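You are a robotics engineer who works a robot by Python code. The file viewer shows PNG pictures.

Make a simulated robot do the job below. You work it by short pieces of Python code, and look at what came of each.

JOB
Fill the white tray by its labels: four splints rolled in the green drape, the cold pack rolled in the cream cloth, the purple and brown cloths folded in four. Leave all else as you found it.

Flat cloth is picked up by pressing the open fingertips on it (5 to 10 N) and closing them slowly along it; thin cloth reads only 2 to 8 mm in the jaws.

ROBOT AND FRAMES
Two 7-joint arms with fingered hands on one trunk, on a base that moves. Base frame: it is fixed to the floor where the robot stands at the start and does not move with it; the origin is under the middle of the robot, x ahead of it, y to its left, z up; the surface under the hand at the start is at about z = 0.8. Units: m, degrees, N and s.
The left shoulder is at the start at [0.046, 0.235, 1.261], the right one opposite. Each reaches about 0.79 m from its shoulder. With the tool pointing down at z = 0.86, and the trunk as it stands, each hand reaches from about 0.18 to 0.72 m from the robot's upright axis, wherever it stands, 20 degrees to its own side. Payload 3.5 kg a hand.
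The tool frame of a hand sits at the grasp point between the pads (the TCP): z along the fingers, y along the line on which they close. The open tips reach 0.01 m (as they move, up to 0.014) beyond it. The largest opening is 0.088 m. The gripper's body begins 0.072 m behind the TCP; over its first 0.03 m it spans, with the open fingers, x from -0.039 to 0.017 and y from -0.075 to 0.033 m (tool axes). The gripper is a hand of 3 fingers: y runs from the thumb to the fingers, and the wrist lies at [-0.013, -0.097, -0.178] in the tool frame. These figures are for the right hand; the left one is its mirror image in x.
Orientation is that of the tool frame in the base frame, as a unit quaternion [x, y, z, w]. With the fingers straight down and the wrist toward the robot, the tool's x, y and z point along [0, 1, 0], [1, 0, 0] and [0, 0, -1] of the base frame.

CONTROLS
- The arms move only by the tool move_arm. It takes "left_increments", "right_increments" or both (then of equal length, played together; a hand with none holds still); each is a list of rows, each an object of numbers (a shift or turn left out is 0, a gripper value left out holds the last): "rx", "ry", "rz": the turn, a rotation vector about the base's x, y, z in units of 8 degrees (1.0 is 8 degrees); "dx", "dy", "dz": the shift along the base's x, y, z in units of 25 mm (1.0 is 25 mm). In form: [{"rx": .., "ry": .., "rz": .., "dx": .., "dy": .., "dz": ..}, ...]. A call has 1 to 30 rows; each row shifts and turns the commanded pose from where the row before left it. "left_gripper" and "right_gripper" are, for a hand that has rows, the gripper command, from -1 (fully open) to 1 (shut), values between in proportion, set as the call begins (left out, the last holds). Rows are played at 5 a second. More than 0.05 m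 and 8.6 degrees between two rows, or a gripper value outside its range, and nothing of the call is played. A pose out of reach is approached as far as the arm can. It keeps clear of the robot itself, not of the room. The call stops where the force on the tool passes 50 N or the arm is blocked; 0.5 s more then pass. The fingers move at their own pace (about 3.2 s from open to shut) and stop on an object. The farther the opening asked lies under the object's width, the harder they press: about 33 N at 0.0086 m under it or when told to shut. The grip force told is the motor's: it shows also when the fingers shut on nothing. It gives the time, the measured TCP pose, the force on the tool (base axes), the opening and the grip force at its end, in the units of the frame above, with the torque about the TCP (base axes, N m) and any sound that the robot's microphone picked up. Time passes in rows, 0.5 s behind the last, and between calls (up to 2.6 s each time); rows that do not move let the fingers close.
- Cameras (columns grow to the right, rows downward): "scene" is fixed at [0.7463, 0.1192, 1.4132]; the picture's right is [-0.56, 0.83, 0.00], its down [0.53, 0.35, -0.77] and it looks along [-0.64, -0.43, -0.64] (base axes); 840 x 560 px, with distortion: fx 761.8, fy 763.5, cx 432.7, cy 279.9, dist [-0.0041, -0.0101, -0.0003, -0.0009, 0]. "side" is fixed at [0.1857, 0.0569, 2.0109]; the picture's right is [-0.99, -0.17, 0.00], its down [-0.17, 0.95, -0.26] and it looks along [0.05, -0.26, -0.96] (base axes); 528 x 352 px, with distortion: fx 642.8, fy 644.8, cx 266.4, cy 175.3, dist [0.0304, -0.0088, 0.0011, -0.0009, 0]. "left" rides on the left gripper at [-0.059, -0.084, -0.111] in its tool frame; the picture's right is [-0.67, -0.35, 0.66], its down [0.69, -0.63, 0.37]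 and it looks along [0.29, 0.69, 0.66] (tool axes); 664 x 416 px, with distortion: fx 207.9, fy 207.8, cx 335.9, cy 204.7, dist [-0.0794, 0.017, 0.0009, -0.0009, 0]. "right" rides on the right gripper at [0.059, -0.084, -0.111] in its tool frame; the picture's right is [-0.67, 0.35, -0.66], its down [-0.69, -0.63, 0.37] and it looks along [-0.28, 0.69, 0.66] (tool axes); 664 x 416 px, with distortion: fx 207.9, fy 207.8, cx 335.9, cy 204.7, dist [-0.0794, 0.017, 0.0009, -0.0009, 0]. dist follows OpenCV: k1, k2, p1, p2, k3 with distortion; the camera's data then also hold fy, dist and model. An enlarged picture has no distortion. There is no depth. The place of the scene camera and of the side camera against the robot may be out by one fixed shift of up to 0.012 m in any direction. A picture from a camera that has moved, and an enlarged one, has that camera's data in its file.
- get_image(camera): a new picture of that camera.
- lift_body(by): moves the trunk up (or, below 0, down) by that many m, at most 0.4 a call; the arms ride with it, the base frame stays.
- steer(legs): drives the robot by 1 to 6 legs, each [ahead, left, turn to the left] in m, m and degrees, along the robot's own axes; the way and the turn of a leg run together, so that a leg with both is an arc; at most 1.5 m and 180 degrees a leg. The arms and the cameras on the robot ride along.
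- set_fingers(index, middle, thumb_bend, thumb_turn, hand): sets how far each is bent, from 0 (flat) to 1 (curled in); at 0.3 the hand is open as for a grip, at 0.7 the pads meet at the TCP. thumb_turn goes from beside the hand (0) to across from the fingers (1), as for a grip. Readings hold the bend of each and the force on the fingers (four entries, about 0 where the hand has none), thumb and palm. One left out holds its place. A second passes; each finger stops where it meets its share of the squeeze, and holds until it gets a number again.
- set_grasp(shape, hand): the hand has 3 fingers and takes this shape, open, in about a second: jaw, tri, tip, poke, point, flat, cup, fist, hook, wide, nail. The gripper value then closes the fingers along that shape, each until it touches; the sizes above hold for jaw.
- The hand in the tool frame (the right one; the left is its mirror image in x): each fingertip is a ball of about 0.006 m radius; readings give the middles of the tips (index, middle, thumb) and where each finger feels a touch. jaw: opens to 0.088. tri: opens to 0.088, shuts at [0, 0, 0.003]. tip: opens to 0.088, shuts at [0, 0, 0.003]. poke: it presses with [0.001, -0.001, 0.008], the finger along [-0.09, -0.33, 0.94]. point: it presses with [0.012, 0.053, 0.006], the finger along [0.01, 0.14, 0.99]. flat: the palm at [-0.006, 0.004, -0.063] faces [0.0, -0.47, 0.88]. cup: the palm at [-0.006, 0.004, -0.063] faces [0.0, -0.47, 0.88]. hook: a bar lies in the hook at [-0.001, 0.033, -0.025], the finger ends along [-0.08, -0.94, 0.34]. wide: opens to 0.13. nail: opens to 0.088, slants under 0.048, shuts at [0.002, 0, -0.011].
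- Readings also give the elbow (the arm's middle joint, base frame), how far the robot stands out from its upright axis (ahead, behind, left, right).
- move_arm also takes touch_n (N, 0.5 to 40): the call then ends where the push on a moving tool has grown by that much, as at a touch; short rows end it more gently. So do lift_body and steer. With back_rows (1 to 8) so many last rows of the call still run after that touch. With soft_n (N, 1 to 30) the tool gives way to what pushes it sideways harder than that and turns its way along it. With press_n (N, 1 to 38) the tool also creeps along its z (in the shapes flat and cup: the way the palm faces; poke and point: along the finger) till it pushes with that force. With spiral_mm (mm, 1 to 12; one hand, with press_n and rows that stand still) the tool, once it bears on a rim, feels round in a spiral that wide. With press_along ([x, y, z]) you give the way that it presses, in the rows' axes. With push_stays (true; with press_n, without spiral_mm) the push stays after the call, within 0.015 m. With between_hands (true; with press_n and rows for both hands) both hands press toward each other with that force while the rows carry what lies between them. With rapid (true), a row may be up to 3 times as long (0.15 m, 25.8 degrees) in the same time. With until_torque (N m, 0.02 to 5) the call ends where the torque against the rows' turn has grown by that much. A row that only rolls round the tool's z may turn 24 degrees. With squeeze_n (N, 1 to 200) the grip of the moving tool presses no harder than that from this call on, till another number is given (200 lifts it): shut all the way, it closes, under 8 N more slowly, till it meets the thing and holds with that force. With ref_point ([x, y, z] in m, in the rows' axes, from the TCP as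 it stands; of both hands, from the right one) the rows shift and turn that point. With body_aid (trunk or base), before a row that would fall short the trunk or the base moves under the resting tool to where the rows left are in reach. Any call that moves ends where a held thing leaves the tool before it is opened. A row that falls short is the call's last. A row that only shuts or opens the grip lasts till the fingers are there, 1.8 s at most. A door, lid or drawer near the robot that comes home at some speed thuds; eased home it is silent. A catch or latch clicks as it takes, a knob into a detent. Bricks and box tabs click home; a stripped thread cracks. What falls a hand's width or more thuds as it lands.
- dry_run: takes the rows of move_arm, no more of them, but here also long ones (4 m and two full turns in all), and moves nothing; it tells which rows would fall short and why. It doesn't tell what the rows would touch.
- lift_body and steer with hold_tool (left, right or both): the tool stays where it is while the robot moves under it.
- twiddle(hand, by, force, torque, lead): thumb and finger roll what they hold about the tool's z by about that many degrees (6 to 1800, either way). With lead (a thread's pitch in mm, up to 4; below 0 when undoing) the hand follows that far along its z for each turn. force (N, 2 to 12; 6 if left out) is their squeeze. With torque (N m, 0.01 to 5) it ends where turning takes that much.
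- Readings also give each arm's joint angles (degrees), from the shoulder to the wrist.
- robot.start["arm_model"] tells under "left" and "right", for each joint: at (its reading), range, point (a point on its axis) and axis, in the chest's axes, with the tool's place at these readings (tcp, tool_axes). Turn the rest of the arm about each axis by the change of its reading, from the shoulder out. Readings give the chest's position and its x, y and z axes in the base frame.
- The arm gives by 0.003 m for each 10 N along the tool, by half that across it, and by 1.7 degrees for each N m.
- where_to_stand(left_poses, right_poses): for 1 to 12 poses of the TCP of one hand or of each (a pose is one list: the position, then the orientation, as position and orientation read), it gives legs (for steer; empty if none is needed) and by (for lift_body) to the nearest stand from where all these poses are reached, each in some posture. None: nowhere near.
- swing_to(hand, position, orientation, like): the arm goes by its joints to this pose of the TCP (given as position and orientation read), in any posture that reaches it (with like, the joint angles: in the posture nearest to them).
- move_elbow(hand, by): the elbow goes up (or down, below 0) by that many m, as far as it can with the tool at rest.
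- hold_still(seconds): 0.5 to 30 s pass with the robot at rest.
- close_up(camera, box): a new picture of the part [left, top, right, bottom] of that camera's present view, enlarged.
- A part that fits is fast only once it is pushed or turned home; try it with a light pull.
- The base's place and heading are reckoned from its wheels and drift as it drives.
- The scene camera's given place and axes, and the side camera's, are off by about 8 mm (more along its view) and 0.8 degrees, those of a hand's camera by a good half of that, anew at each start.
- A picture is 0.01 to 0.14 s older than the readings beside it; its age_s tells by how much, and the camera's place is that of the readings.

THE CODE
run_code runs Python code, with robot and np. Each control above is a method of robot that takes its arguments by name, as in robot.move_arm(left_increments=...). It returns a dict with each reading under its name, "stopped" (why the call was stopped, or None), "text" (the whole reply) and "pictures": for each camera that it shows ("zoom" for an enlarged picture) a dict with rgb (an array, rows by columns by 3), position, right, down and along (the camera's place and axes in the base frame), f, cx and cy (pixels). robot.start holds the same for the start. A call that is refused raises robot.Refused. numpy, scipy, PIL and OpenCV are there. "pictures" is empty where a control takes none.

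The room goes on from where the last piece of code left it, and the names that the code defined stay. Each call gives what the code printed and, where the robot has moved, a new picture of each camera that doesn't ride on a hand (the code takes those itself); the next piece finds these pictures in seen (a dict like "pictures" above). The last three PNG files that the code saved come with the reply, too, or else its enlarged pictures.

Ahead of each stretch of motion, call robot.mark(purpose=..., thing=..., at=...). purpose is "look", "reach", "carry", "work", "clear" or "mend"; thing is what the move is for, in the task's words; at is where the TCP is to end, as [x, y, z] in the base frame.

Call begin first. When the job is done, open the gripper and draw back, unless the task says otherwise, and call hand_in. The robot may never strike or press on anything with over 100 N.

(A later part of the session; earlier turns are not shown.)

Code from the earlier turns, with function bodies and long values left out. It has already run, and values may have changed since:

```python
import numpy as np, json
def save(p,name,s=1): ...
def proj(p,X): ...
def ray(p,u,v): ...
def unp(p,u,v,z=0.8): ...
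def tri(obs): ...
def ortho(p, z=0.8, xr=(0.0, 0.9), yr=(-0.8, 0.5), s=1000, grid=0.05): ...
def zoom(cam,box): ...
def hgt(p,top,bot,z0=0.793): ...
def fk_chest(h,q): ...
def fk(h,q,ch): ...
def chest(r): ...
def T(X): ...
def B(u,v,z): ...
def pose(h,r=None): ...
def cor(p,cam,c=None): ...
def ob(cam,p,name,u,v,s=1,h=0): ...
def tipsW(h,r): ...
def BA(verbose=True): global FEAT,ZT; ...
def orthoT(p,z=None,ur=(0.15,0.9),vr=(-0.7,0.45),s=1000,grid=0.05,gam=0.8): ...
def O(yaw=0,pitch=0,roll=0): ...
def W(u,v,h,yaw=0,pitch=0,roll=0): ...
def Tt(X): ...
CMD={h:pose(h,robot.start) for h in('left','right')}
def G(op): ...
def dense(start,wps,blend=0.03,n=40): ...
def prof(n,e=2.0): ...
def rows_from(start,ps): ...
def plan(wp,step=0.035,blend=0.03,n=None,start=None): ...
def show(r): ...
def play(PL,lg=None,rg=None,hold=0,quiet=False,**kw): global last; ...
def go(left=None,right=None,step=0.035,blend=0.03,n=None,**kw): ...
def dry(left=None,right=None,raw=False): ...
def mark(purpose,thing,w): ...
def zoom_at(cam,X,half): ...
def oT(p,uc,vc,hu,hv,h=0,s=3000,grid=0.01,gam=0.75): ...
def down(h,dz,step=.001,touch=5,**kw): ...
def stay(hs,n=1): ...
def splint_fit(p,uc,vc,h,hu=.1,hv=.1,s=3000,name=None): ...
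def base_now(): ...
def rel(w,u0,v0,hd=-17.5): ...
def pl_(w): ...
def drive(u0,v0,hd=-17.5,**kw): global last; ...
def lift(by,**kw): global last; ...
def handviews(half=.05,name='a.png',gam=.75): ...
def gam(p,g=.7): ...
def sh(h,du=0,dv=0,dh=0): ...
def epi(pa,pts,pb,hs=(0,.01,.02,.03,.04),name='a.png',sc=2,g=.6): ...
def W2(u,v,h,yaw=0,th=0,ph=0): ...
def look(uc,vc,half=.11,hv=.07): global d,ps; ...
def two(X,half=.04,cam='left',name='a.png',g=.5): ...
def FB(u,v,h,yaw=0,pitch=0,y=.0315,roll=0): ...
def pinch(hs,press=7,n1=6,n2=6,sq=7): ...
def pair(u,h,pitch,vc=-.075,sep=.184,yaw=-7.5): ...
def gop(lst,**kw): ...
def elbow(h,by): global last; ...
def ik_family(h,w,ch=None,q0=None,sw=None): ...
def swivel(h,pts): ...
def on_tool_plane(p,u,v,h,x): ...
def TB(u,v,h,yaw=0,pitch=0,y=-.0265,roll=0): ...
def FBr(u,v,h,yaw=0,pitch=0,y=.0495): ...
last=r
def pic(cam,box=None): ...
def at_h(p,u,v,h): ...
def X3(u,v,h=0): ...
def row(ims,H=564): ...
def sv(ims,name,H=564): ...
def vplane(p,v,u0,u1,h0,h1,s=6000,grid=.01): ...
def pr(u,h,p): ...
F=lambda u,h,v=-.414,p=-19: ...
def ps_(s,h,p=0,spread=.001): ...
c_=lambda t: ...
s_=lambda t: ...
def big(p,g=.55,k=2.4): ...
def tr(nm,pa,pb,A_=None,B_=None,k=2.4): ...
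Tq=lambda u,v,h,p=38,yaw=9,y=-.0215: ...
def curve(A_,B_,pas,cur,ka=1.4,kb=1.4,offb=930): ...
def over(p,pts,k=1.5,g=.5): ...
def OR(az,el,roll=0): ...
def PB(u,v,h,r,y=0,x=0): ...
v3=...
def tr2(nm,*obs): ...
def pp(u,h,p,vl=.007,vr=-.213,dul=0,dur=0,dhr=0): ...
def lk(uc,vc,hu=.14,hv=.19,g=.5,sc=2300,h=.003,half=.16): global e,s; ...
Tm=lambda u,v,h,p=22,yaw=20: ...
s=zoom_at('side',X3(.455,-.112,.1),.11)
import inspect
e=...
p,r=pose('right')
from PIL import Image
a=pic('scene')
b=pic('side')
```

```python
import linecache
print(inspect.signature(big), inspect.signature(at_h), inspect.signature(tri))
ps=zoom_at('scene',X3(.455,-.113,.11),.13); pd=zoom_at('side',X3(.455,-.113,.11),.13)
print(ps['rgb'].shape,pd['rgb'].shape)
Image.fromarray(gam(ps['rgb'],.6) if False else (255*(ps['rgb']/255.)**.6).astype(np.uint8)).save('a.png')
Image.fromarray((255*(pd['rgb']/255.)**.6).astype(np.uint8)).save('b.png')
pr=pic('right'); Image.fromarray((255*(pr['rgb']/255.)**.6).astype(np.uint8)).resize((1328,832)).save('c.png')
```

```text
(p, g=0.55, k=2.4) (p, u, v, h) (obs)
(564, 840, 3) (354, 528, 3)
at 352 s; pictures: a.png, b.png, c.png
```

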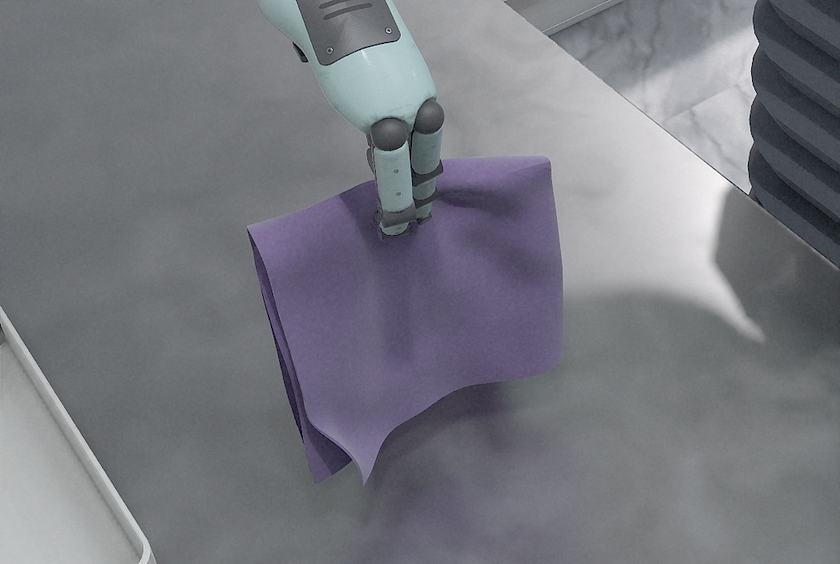

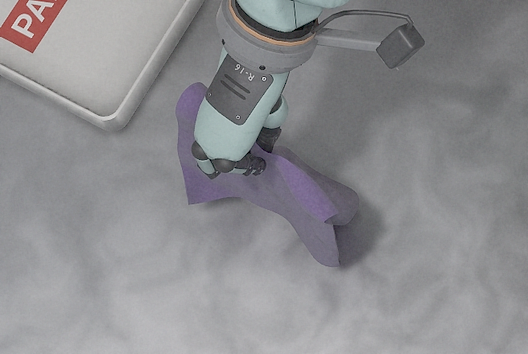

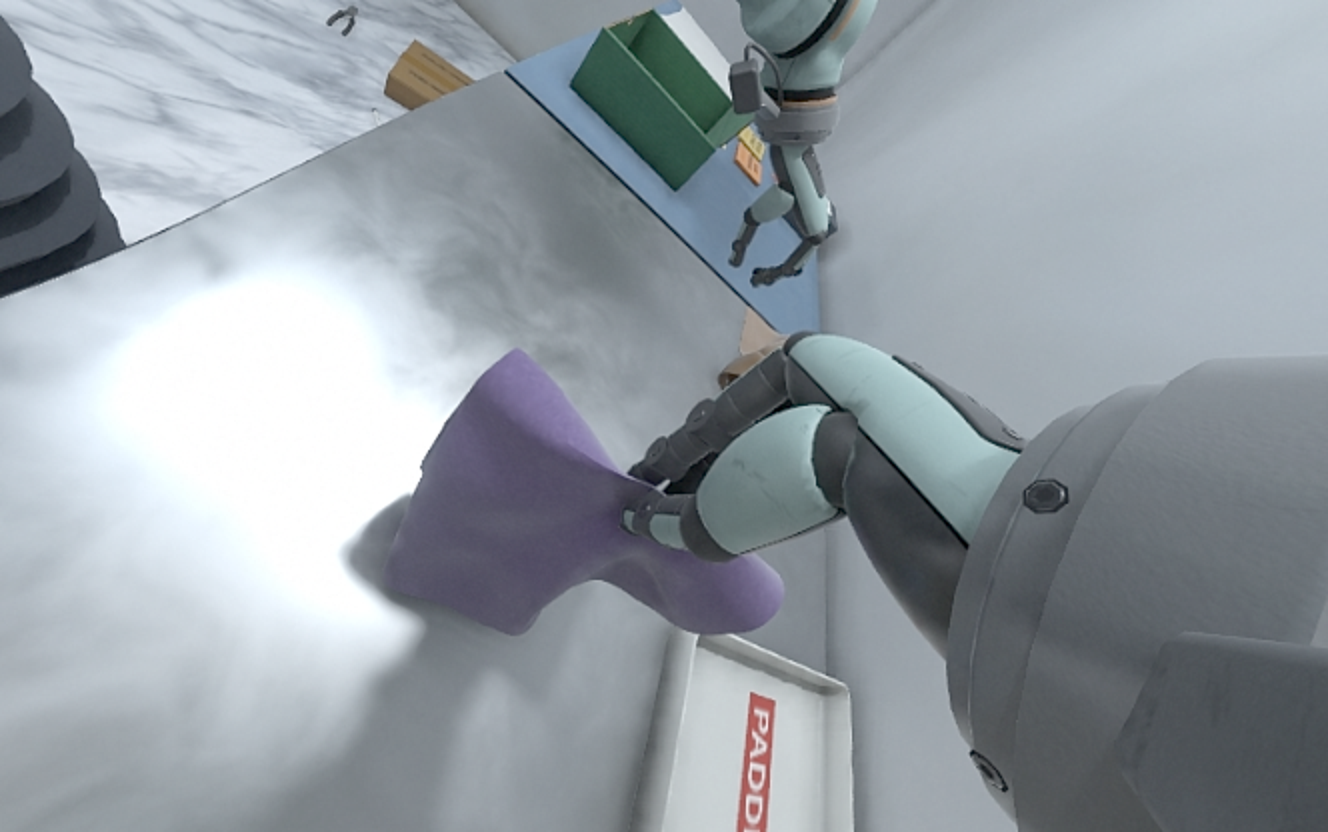

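```python
tr2('crest far',(ps,1,248,229),(pd,1,186,88))
tr2('crest near',(ps,1,549,158),(pd,1,328,221))
tr2('dogear',(ps,1,364,486),(pd,1,189,204))
tr2('low near',(ps,1,560,366),(pd,1,335,266))
path=[W(.60,-.19,.20,40,15),W(.76,-.218,.165,0,30),W(.785,-.218,.125,0,32),W(.73,-.218,.06,0,30),W(.68,-.218,.022,0,28)]
print(dry(right=path)['text'])
```

```text
crest far [ 0.5216 -0.1326  0.1713] [0. 0.]
crest near [ 0.3882 -0.0975  0.1596] [0.0009 0.0009]
dogear [ 0.5152 -0.0815  0.0402] [0.0002 0.0002]
low near [ 0.3937 -0.0946  0.0224] [0.0001 0.0001]
right hand would fall short: row 2, 3, 4, 5 (row 2: the arm is stretched; short by 0.02 m and 5.0 degrees; the last pose is in reach with the trunk moved by -0.1 m; with body_aid the robot looks for a place from which the rows are in reach)
right fingertips at the last pose, as now bent (base frame): [[0.584, -0.406, 0.82], [0.58, -0.42, 0.82], [0.572, -0.408, 0.815]]
right hand would fall short: row 2, 3, 4, 5 (row 2: the arm is stretched; short by 0.02 m and 5.0 degrees; the last pose is in reach with the trunk moved by -0.1 m; with body_aid the robot looks for a place from which the rows are in reach)
right fingertips at the last pose, as now bent (base frame): [[0.584, -0.406, 0.82], [0.58, -0.42, 0.82], [0.572, -0.408, 0.815]]
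at 352 s; pictures: scene, side
```

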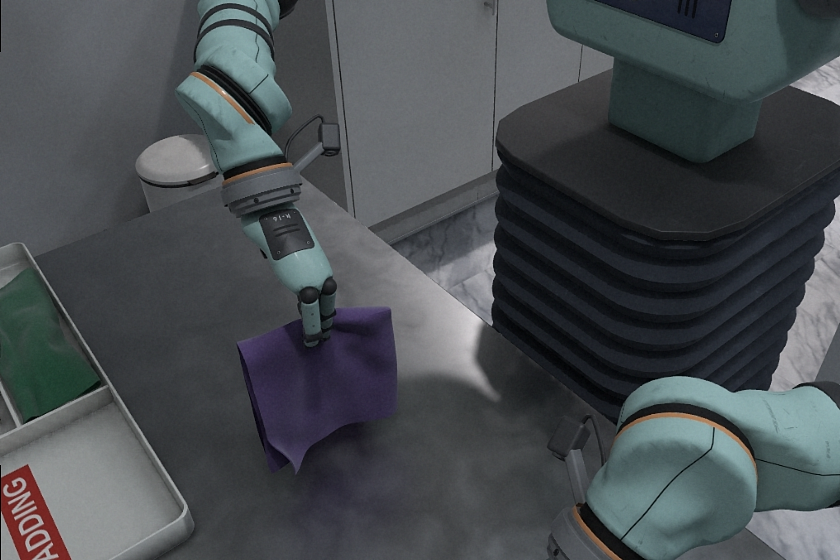

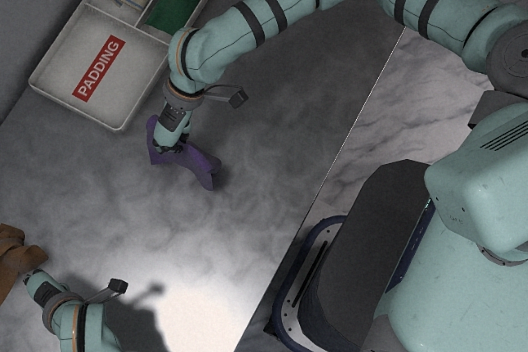

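```python
def up(w,d): return (w[0]+np.array([0,0,d]),w[1])
path=[W(.60,-.19,.20,40,15),W(.75,-.218,.175,2,28),W(.78,-.218,.135,2,32),W(.735,-.218,.065,2,32),W(.675,-.218,.024,2,30)]
for d in (.04,.06,.08,.10,.12):
    t=dry(right=[up(w,d) for w in path])
    print(d)
```

```text
right hand would fall short: row 3, 4 (row 3: the arm is stretched; short by 0.046 m and 4.0 degrees; another posture of the arm reaches the last pose; with body_aid the robot looks for a place from which the rows are in reach)
right fingertips at the last pose, as now bent (base frame): [[0.579, -0.404, 0.862], [0.575, -0.419, 0.862], [0.568, -0.407, 0.856]]
0.04
right hand would fall short: row 3, 4 (row 3: the arm is stretched; short by 0.038 m and 3.0 degrees; another posture of the arm reaches the last pose; with body_aid the robot looks for a place from which the rows are in reach)
right fingertips at the last pose, as now bent (base frame): [[0.579, -0.404, 0.882], [0.575, -0.419, 0.882], [0.568, -0.407, 0.876]]
0.06
right hand would fall short: row 3, 4 (row 3: the arm is stretched; short by 0.032 m and 2.0 degrees; another posture of the arm reaches the last pose; with body_aid the robot looks for a place from which the rows are in reach)
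right fingertips at the last pose, as now bent (base frame): [[0.579, -0.404, 0.902], [0.575, -0.419, 0.902], [0.568, -0.407, 0.896]]
0.08
right hand would fall short: row 3, 4 (row 3: the arm is stretched; short by 0.026 m and 2.0 degrees; another posture of the arm reaches the last pose; with body_aid the robot looks for a place from which the rows are in reach)
right fingertips at the last pose, as now bent (base frame): [[0.579, -0.404, 0.922], [0.575, -0.419, 0.922], [0.568, -0.407, 0.916]]
0.1
right hand would fall short: row 3 (row 3: the arm is stretched; short by 0.021 m and 1.0 degrees; another posture of the arm reaches the last pose; with body_aid the robot looks for a place from which the rows are in reach)
right fingertips at the last pose, as now bent (base frame): [[0.579, -0.404, 0.942], [0.575, -0.419, 0.942], [0.568, -0.407, 0.936]]
0.12
at 352 s; pictures: scene, side
```

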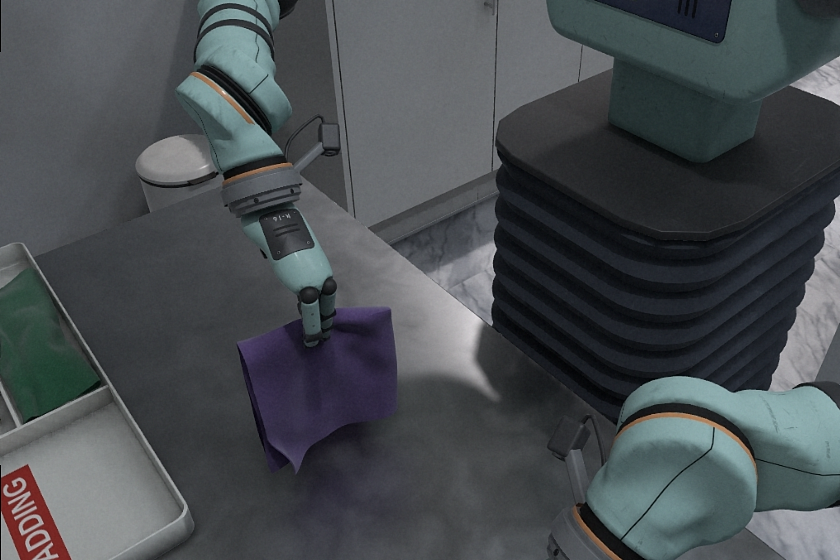

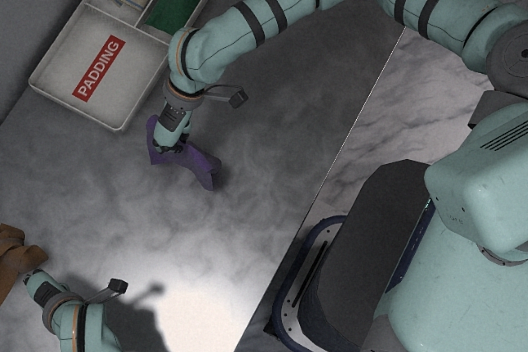

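```python
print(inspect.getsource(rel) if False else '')
path=[W(.60,-.19,.20,40,15),W(.74,-.218,.175,2,28),W(.77,-.218,.135,2,32),W(.73,-.218,.065,2,32),W(.675,-.218,.024,2,30)]
for (u0,v0,hd) in [(0.0,-.115,-17.5),(-.01,-.115,-7.5),(-.01,-.115,-3.5),(0.0,-.10,-5)]:
  for d in (0,.06):
    print(u0,v0,hd,d)
    t=dry(right=[up(rel(w,u0,v0,hd),d) for w in path])
```

```text
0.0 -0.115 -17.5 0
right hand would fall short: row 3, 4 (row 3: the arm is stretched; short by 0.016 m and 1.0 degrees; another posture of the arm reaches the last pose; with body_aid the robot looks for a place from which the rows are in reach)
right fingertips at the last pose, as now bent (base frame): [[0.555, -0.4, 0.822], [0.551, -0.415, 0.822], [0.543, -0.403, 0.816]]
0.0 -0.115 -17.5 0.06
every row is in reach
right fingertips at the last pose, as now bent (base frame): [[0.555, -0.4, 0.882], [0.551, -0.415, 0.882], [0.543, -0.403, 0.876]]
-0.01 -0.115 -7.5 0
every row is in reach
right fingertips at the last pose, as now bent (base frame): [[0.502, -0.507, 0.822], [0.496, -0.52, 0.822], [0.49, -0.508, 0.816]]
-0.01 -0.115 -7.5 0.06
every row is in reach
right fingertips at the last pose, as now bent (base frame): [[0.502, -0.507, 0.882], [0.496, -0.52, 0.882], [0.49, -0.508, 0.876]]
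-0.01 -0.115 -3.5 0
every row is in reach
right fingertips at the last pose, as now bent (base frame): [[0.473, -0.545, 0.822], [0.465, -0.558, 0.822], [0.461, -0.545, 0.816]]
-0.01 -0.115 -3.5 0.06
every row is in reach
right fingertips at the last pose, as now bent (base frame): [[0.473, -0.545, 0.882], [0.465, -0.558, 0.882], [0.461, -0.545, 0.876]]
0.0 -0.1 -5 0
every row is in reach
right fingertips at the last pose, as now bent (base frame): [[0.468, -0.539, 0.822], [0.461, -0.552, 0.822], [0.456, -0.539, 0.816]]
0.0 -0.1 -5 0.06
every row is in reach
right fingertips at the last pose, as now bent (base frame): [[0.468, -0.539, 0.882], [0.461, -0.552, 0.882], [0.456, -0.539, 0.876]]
at 352 s; pictures: scene, side
```

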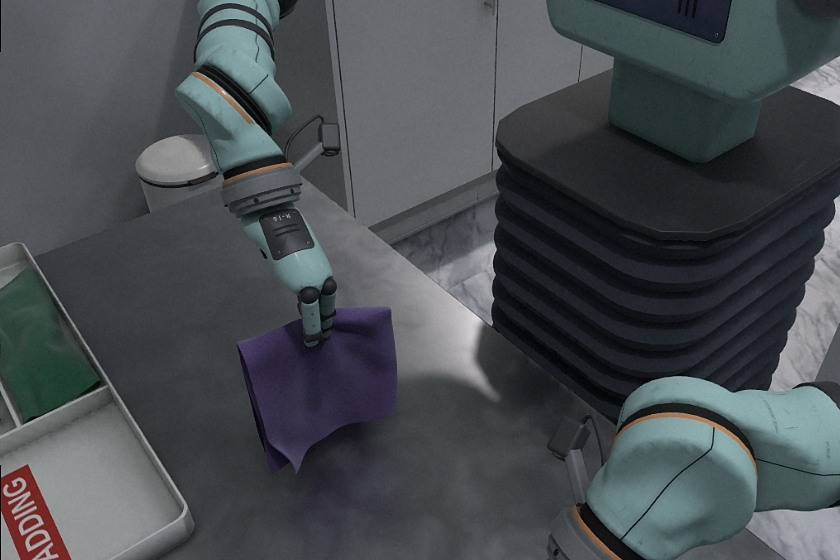

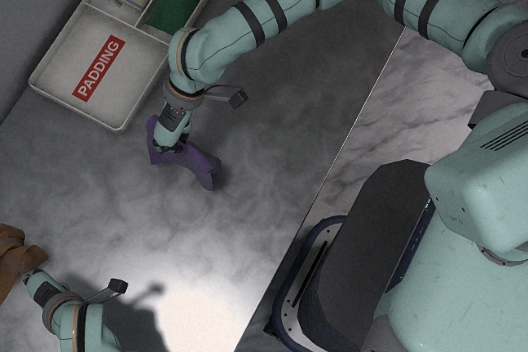

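```python
mark('carry','purple cloth',W(.675,-.218,.024,2,30))
drive(-.01,-.115,-5.5,hold_tool='both')
print(last['stopped'], last['robot x, y, heading'])
for h in ('left','right'): print(h,Tt(pose(h)[0]))
path=[W(.60,-.18,.195,40,15),W(.72,-.218,.18,2,28)]
t=dry(right=path+[W(.77,-.218,.135,2,32),W(.73,-.218,.065,2,32),W(.675,-.218,.024,2,30)])
if 'every row' in t['text']:
    go(right=path,step=.025)
```

```text
t=354.3 stopped=None
 l uvh=[0.5293 0.1908 0.1098] ypr=[-4.9  9.7  0.3] F=[-1.  -1.9  0.6] op=0.0138 gf=0.0 ff=[0.0, 0.1, 0.0, 0.1, 0.0, 0.0] q=[ 38  37 -35  87  48 -61  41]
 r uvh=[ 0.4551 -0.1117  0.1611] ypr=[78.1 -0.1 -0.1] F=[-1.1  1.1 -1.8] op=0.0000 gf=6.5 ff=[0.0, 0.0, 0.1, 0.0, 0.0, 0.0] q=[ 57  53 -61 106  92 -60  10]
base [-0.01  -0.111  0.   ] -5.4 [0.64, 0.26, 0.46, 0.49]
None [-0.0457, -0.1009, -5.4]
left [0.52927257 0.19083177 0.1098    ]
right [ 0.45510443 -0.11167181  0.1611    ]
every row is in reach
right fingertips at the last pose, as now bent (base frame): [[0.58, -0.403, 0.823], [0.576, -0.418, 0.823], [0.568, -0.406, 0.817]]
t=358.5 stopped=None
 l uvh=[0.5294 0.1911 0.1097] ypr=[-4.9  9.7  0.3] F=[-0.9 -1.9  0.6] op=0.0138 gf=0.0 ff=[0.0, 0.0, 0.1, 0.0, 0.0, 0.0] q=[ 38  37 -35  87  48 -61  41]
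 r uvh=[ 0.7204 -0.2172  0.1799] ypr=[ 1.8 27.9  0.4] F=[-1.9  0.  -1.2] op=0.0000 gf=7.2 ff=[0.1, 0.0, 0.1, 0.0, 0.0, 0.0] q=[ 48  35 -36  74  17 -58  74]
at 358 s; pictures: scene, side
```

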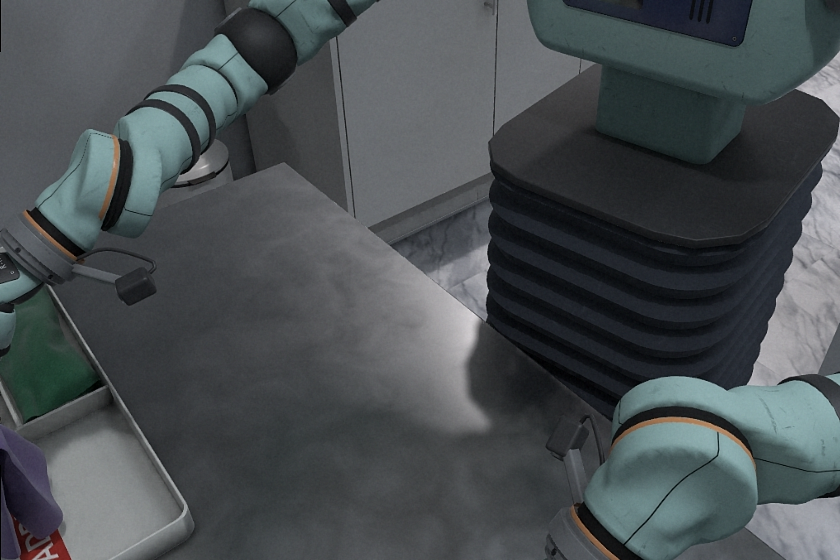

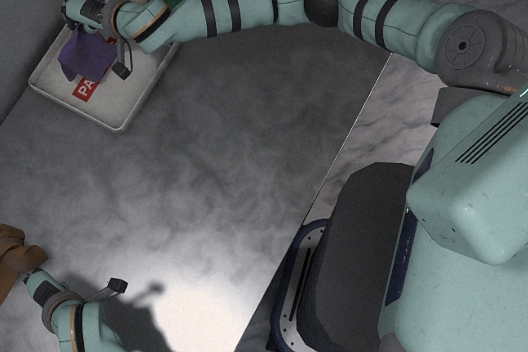

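```python
def sv(p,name,g=.55,k=1.0):
    im=Image.fromarray((255*(p['rgb']/255.)**g).astype(np.uint8))
    if k!=1: im=im.resize((int(im.width*k),int(im.height*k)),Image.LANCZOS)
    im.save(name)
Xc=X3(.73,-.218,.09)
pd=zoom_at('side',Xc,.13); pr=zoom_at('right',Xc,.13); pl=zoom_at('left',Xc,.14)
sv(pd,'a.png',k=2); sv(pr,'b.png',k=1.6); sv(pl,'c.png',k=1.6)
```

```text
at 360 s; pictures: a.png, b.png, c.png
```

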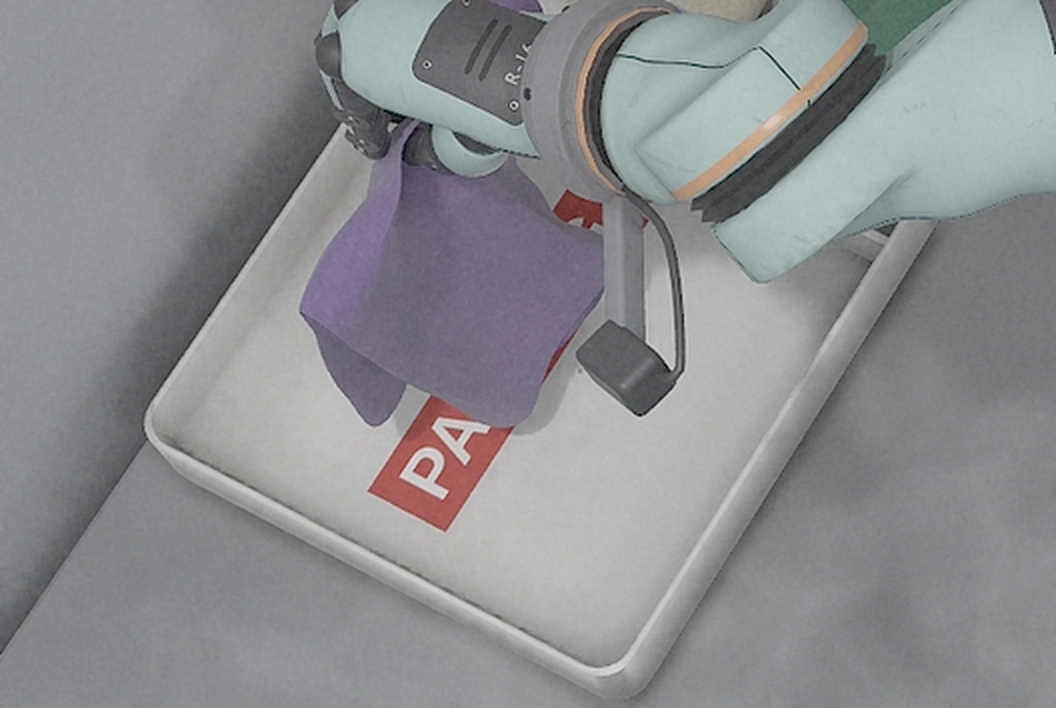

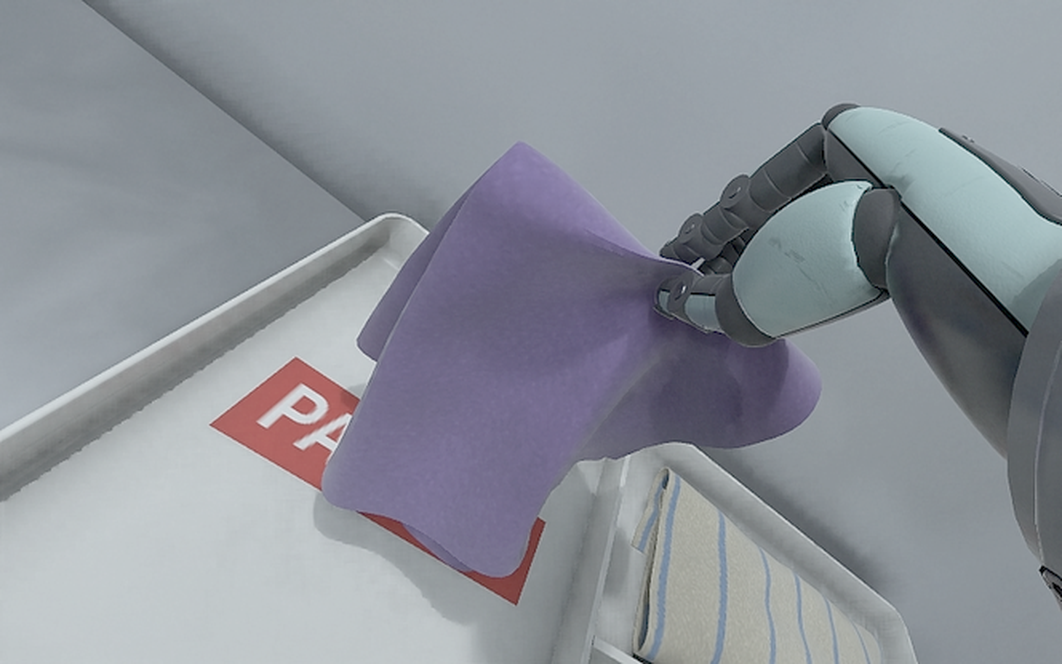

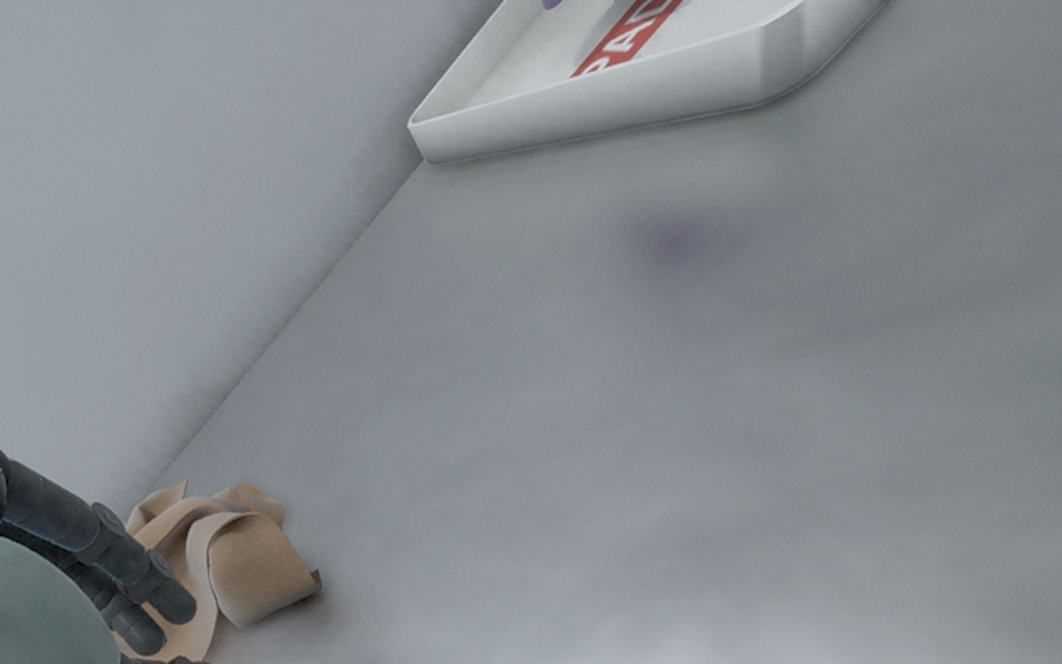

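```python
tr2('crest left',(pd,2,300,312),(pr,1.6,520,143))
tr2('finger low left',(pd,2,377,425),(pr,1.6,360,345))
tr2('thumb low left',(pd,2,522,424),(pr,1.6,328,497))
tr2('wave',(pd,2,605,268),(pr,1.6,505,575))
tr2('label corner',(pd,2,368,490),(pr,1.6,296,357))
tr2('label corner2',(pd,2,446,531),(pr,1.6,209,425))
tr2('tray corner',(pd,2,150,420),(pr,1.6,392,214))
ps=pic('scene',[0,380,270,560]); sv(ps,'a.png',k=1.3)
```

```text
crest left [ 0.7164 -0.148   0.1726] [0. 0.]
finger low left [ 0.7378 -0.1564  0.0347] [0.0008 0.0008]
thumb low left [ 7.049e-01 -1.915e-01 -1.000e-04] [0.0008 0.0008]
wave [ 0.67   -0.2372  0.0871] [0.0024 0.0024]
label corner [ 0.7432 -0.1398 -0.0012] [0.0013 0.0013]
label corner2 [ 0.7058 -0.1394  0.0015] [0.0015 0.0015]
tray corner [ 0.8133 -0.1158  0.0331] [0.0038 0.0038]
at 360 s; pictures: a.png
```

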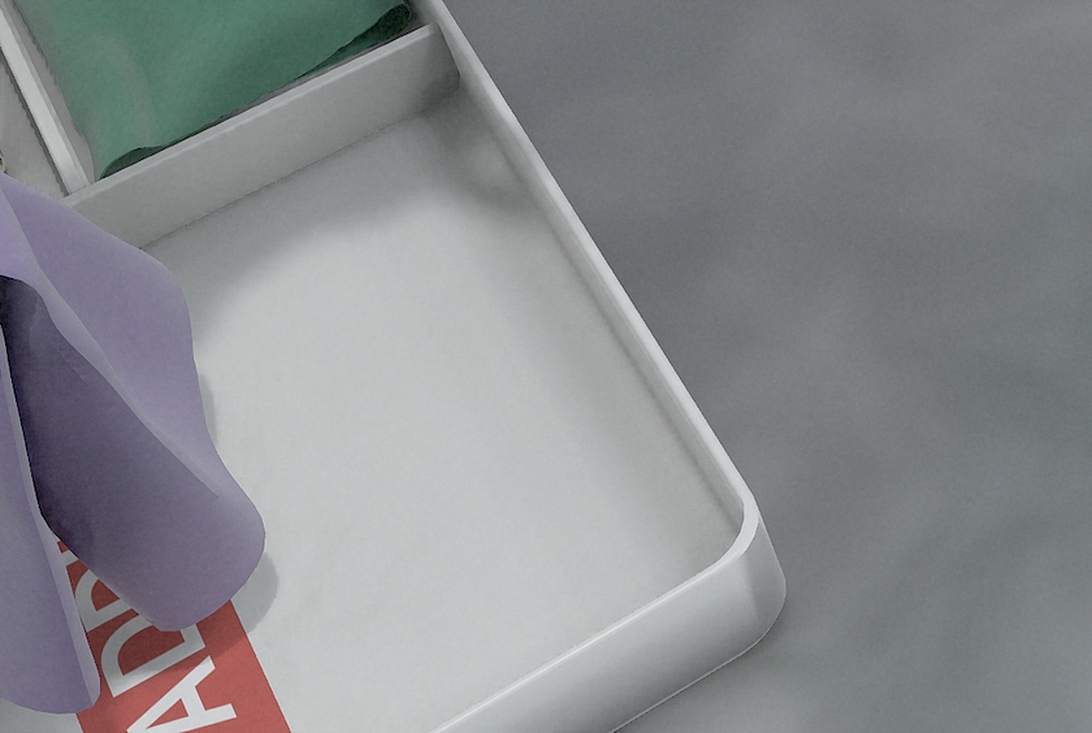

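```python
tr2('finger low left',(pd,2,377,425),(ps,1.3,78,712))
tr2('thumb low left',(pd,2,522,424),(ps,1.3,178,630))
tr2('thumb low left',(pr,1.6,328,497),(ps,1.3,178,630))
tr2('wave',(pr,1.6,505,575),(ps,1.3,263,540))
tr2('wave',(pd,2,605,280),(ps,1.3,263,540))
```

```text
finger low left [ 0.736  -0.1558  0.0414] [0.0007 0.0007]
thumb low left [ 0.7129 -0.1959 -0.0029] [0.0061 0.0061]
thumb low left [ 0.7119 -0.1948 -0.0019] [0.007 0.007]
wave [ 0.7107 -0.2753 -0.0403] [0.0261 0.0261]
wave [ 0.709  -0.2588 -0.0364] [0.0176 0.0176]
at 360 s; pictures: none, as the robot has not moved
```

```python
tr2('thumb outer left',(pd,2,525,420),(ps,1.3,263,545))
tr2('thumb outer left',(pr,1.6,328,497),(ps,1.3,263,545))
tr2('thumb inner left',(pd,2,455,405),(ps,1.3,178,630))
tr2('wave',(pr,1.6,505,575),(ps,1.3,185,285))
tr2('wave',(pd,2,610,262),(ps,1.3,185,285))
pr2=pic('right'); sv(pr2,'a.png',k=2)
pl2=pic('left'); sv(pl2,'b.png',k=2)
```

```text
thumb outer left [ 0.6945 -0.1874  0.0245] [0.0002 0.0002]
thumb outer left [ 0.694  -0.1889  0.0221] [0.0005 0.0005]
thumb inner left [ 0.7178 -0.178   0.0267] [0.0028 0.0028]
wave [ 0.6867 -0.2558  0.0439] [0.0029 0.0029]
wave [ 0.6868 -0.2499  0.0488] [0.0026 0.0026]
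at 360 s; pictures: a.png, b.png
```

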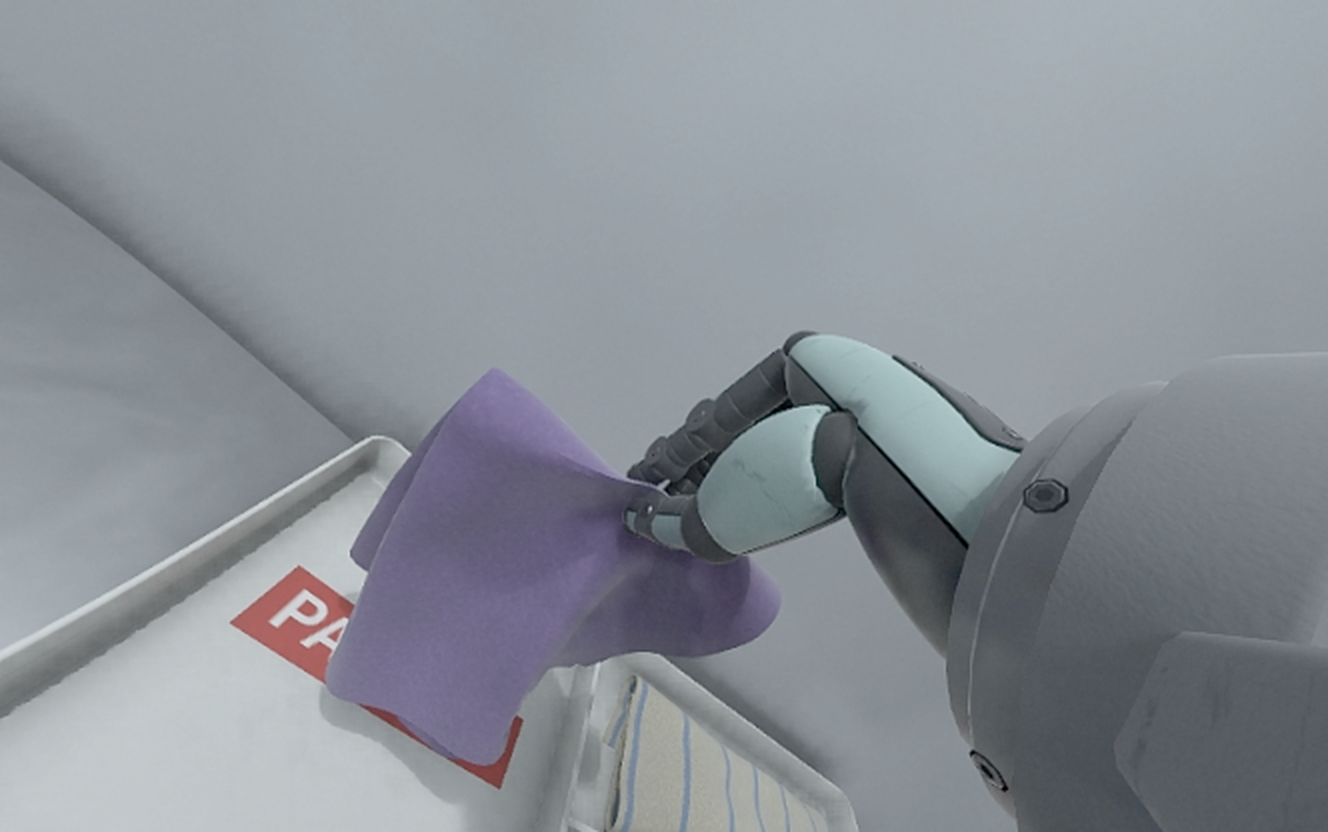

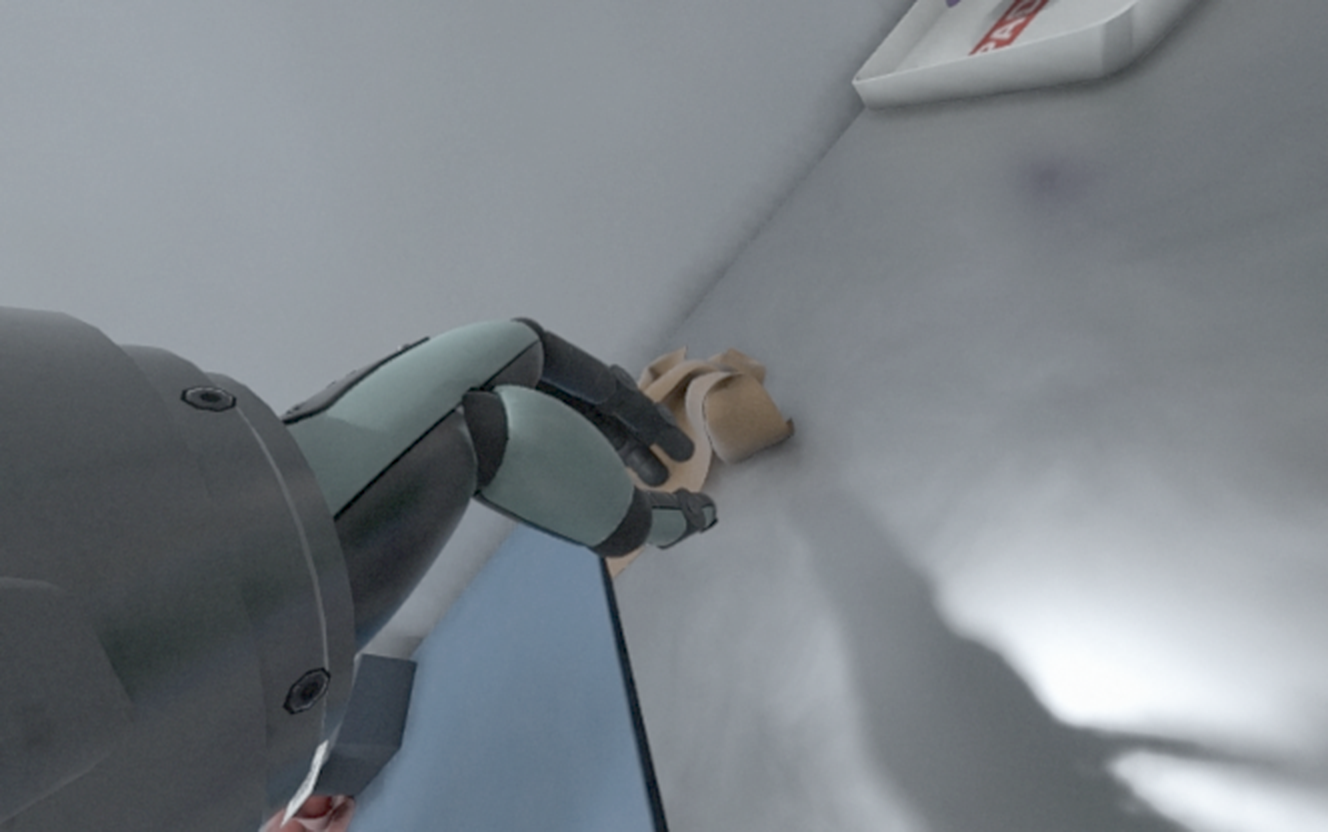

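```python
for uu,pt in [(.795,28),(.795,20),(.795,35),(.785,28)]:
    print(uu,pt)
    t=dry(right=[W(uu-.02,-.218,.178,2,pt),W(uu,-.218,.160,2,pt),W(uu-.03,-.218,.145,2,pt),W(uu-.07,-.218,.12,2,30),W(uu-.11,-.218,.08,2,32),W(uu-.14,-.218,.035,2,34)])
# wall distance check from side picture
ob=zoom_at('side',X3(.80,-.10,0.0),.12); sv(ob,'a.png',k=2)
```

```text
0.795 28
every row is in reach
right fingertips at the last pose, as now bent (base frame): [[0.561, -0.398, 0.834], [0.557, -0.412, 0.835], [0.549, -0.402, 0.828]]
0.795 20
every row is in reach
right fingertips at the last pose, as now bent (base frame): [[0.561, -0.398, 0.834], [0.557, -0.412, 0.835], [0.549, -0.402, 0.828]]
0.795 35
every row is in reach
right fingertips at the last pose, as now bent (base frame): [[0.561, -0.398, 0.834], [0.557, -0.412, 0.835], [0.549, -0.402, 0.828]]
0.785 28
every row is in reach
right fingertips at the last pose, as now bent (base frame): [[0.551, -0.395, 0.834], [0.547, -0.409, 0.835], [0.54, -0.399, 0.828]]
at 360 s; pictures: scene, side, a.png
```

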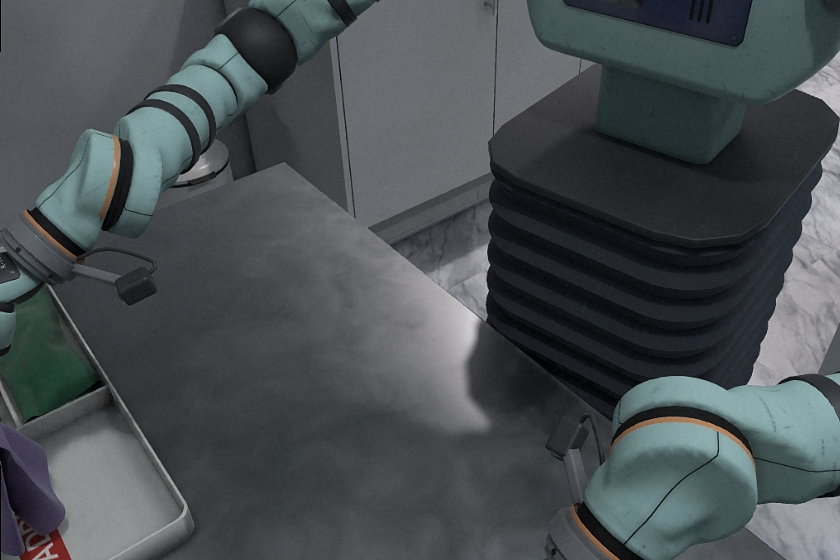

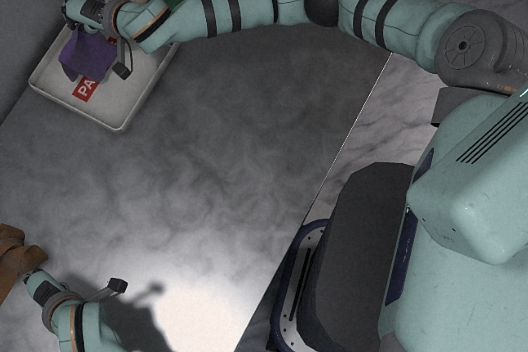

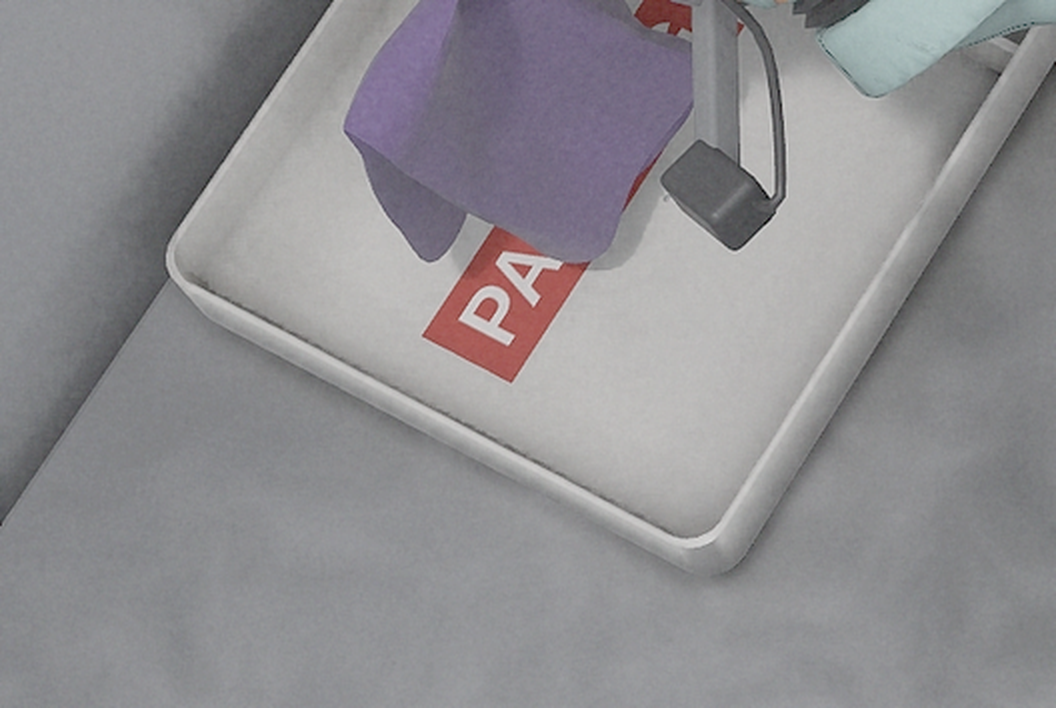

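```python
go(right=[W(.785,-.218,.176,2,25),W(.793,-.218,.152,2,24),W(.765,-.218,.140,2,25),W(.735,-.218,.124,2,27)],step=.014,blend=.012)
Xc=X3(.74,-.218,.06)
pd=zoom_at('side',Xc,.12); pr=zoom_at('right',Xc,.12); ps=pic('scene',[0,380,270,560])
sv(pd,'a.png',k=2); sv(pr,'b.png',k=1.6); sv(ps,'c.png',k=1.3)
```

```text
t=363.6 stopped=None
 l uvh=[0.5293 0.1911 0.1097] ypr=[-4.9  9.7  0.3] F=[-0.8 -1.9  0.4] op=0.0138 gf=0.1 ff=[0.1, 0.0, 0.1, 0.0, 0.1, 0.0] q=[ 38  37 -35  87  49 -61  41]
 r uvh=[ 0.734  -0.2178  0.1243] ypr=[ 2.2 27.2 -0.4] F=[ 0.9 -0.9  0.4] op=0.0000 gf=7.0 ff=[0.0, 0.0, 0.0, 0.1, 0.0, 0.0] q=[ 49  31 -40  60   9 -47  76]
at 364 s; pictures: scene, side, a.png, b.png, c.png
```

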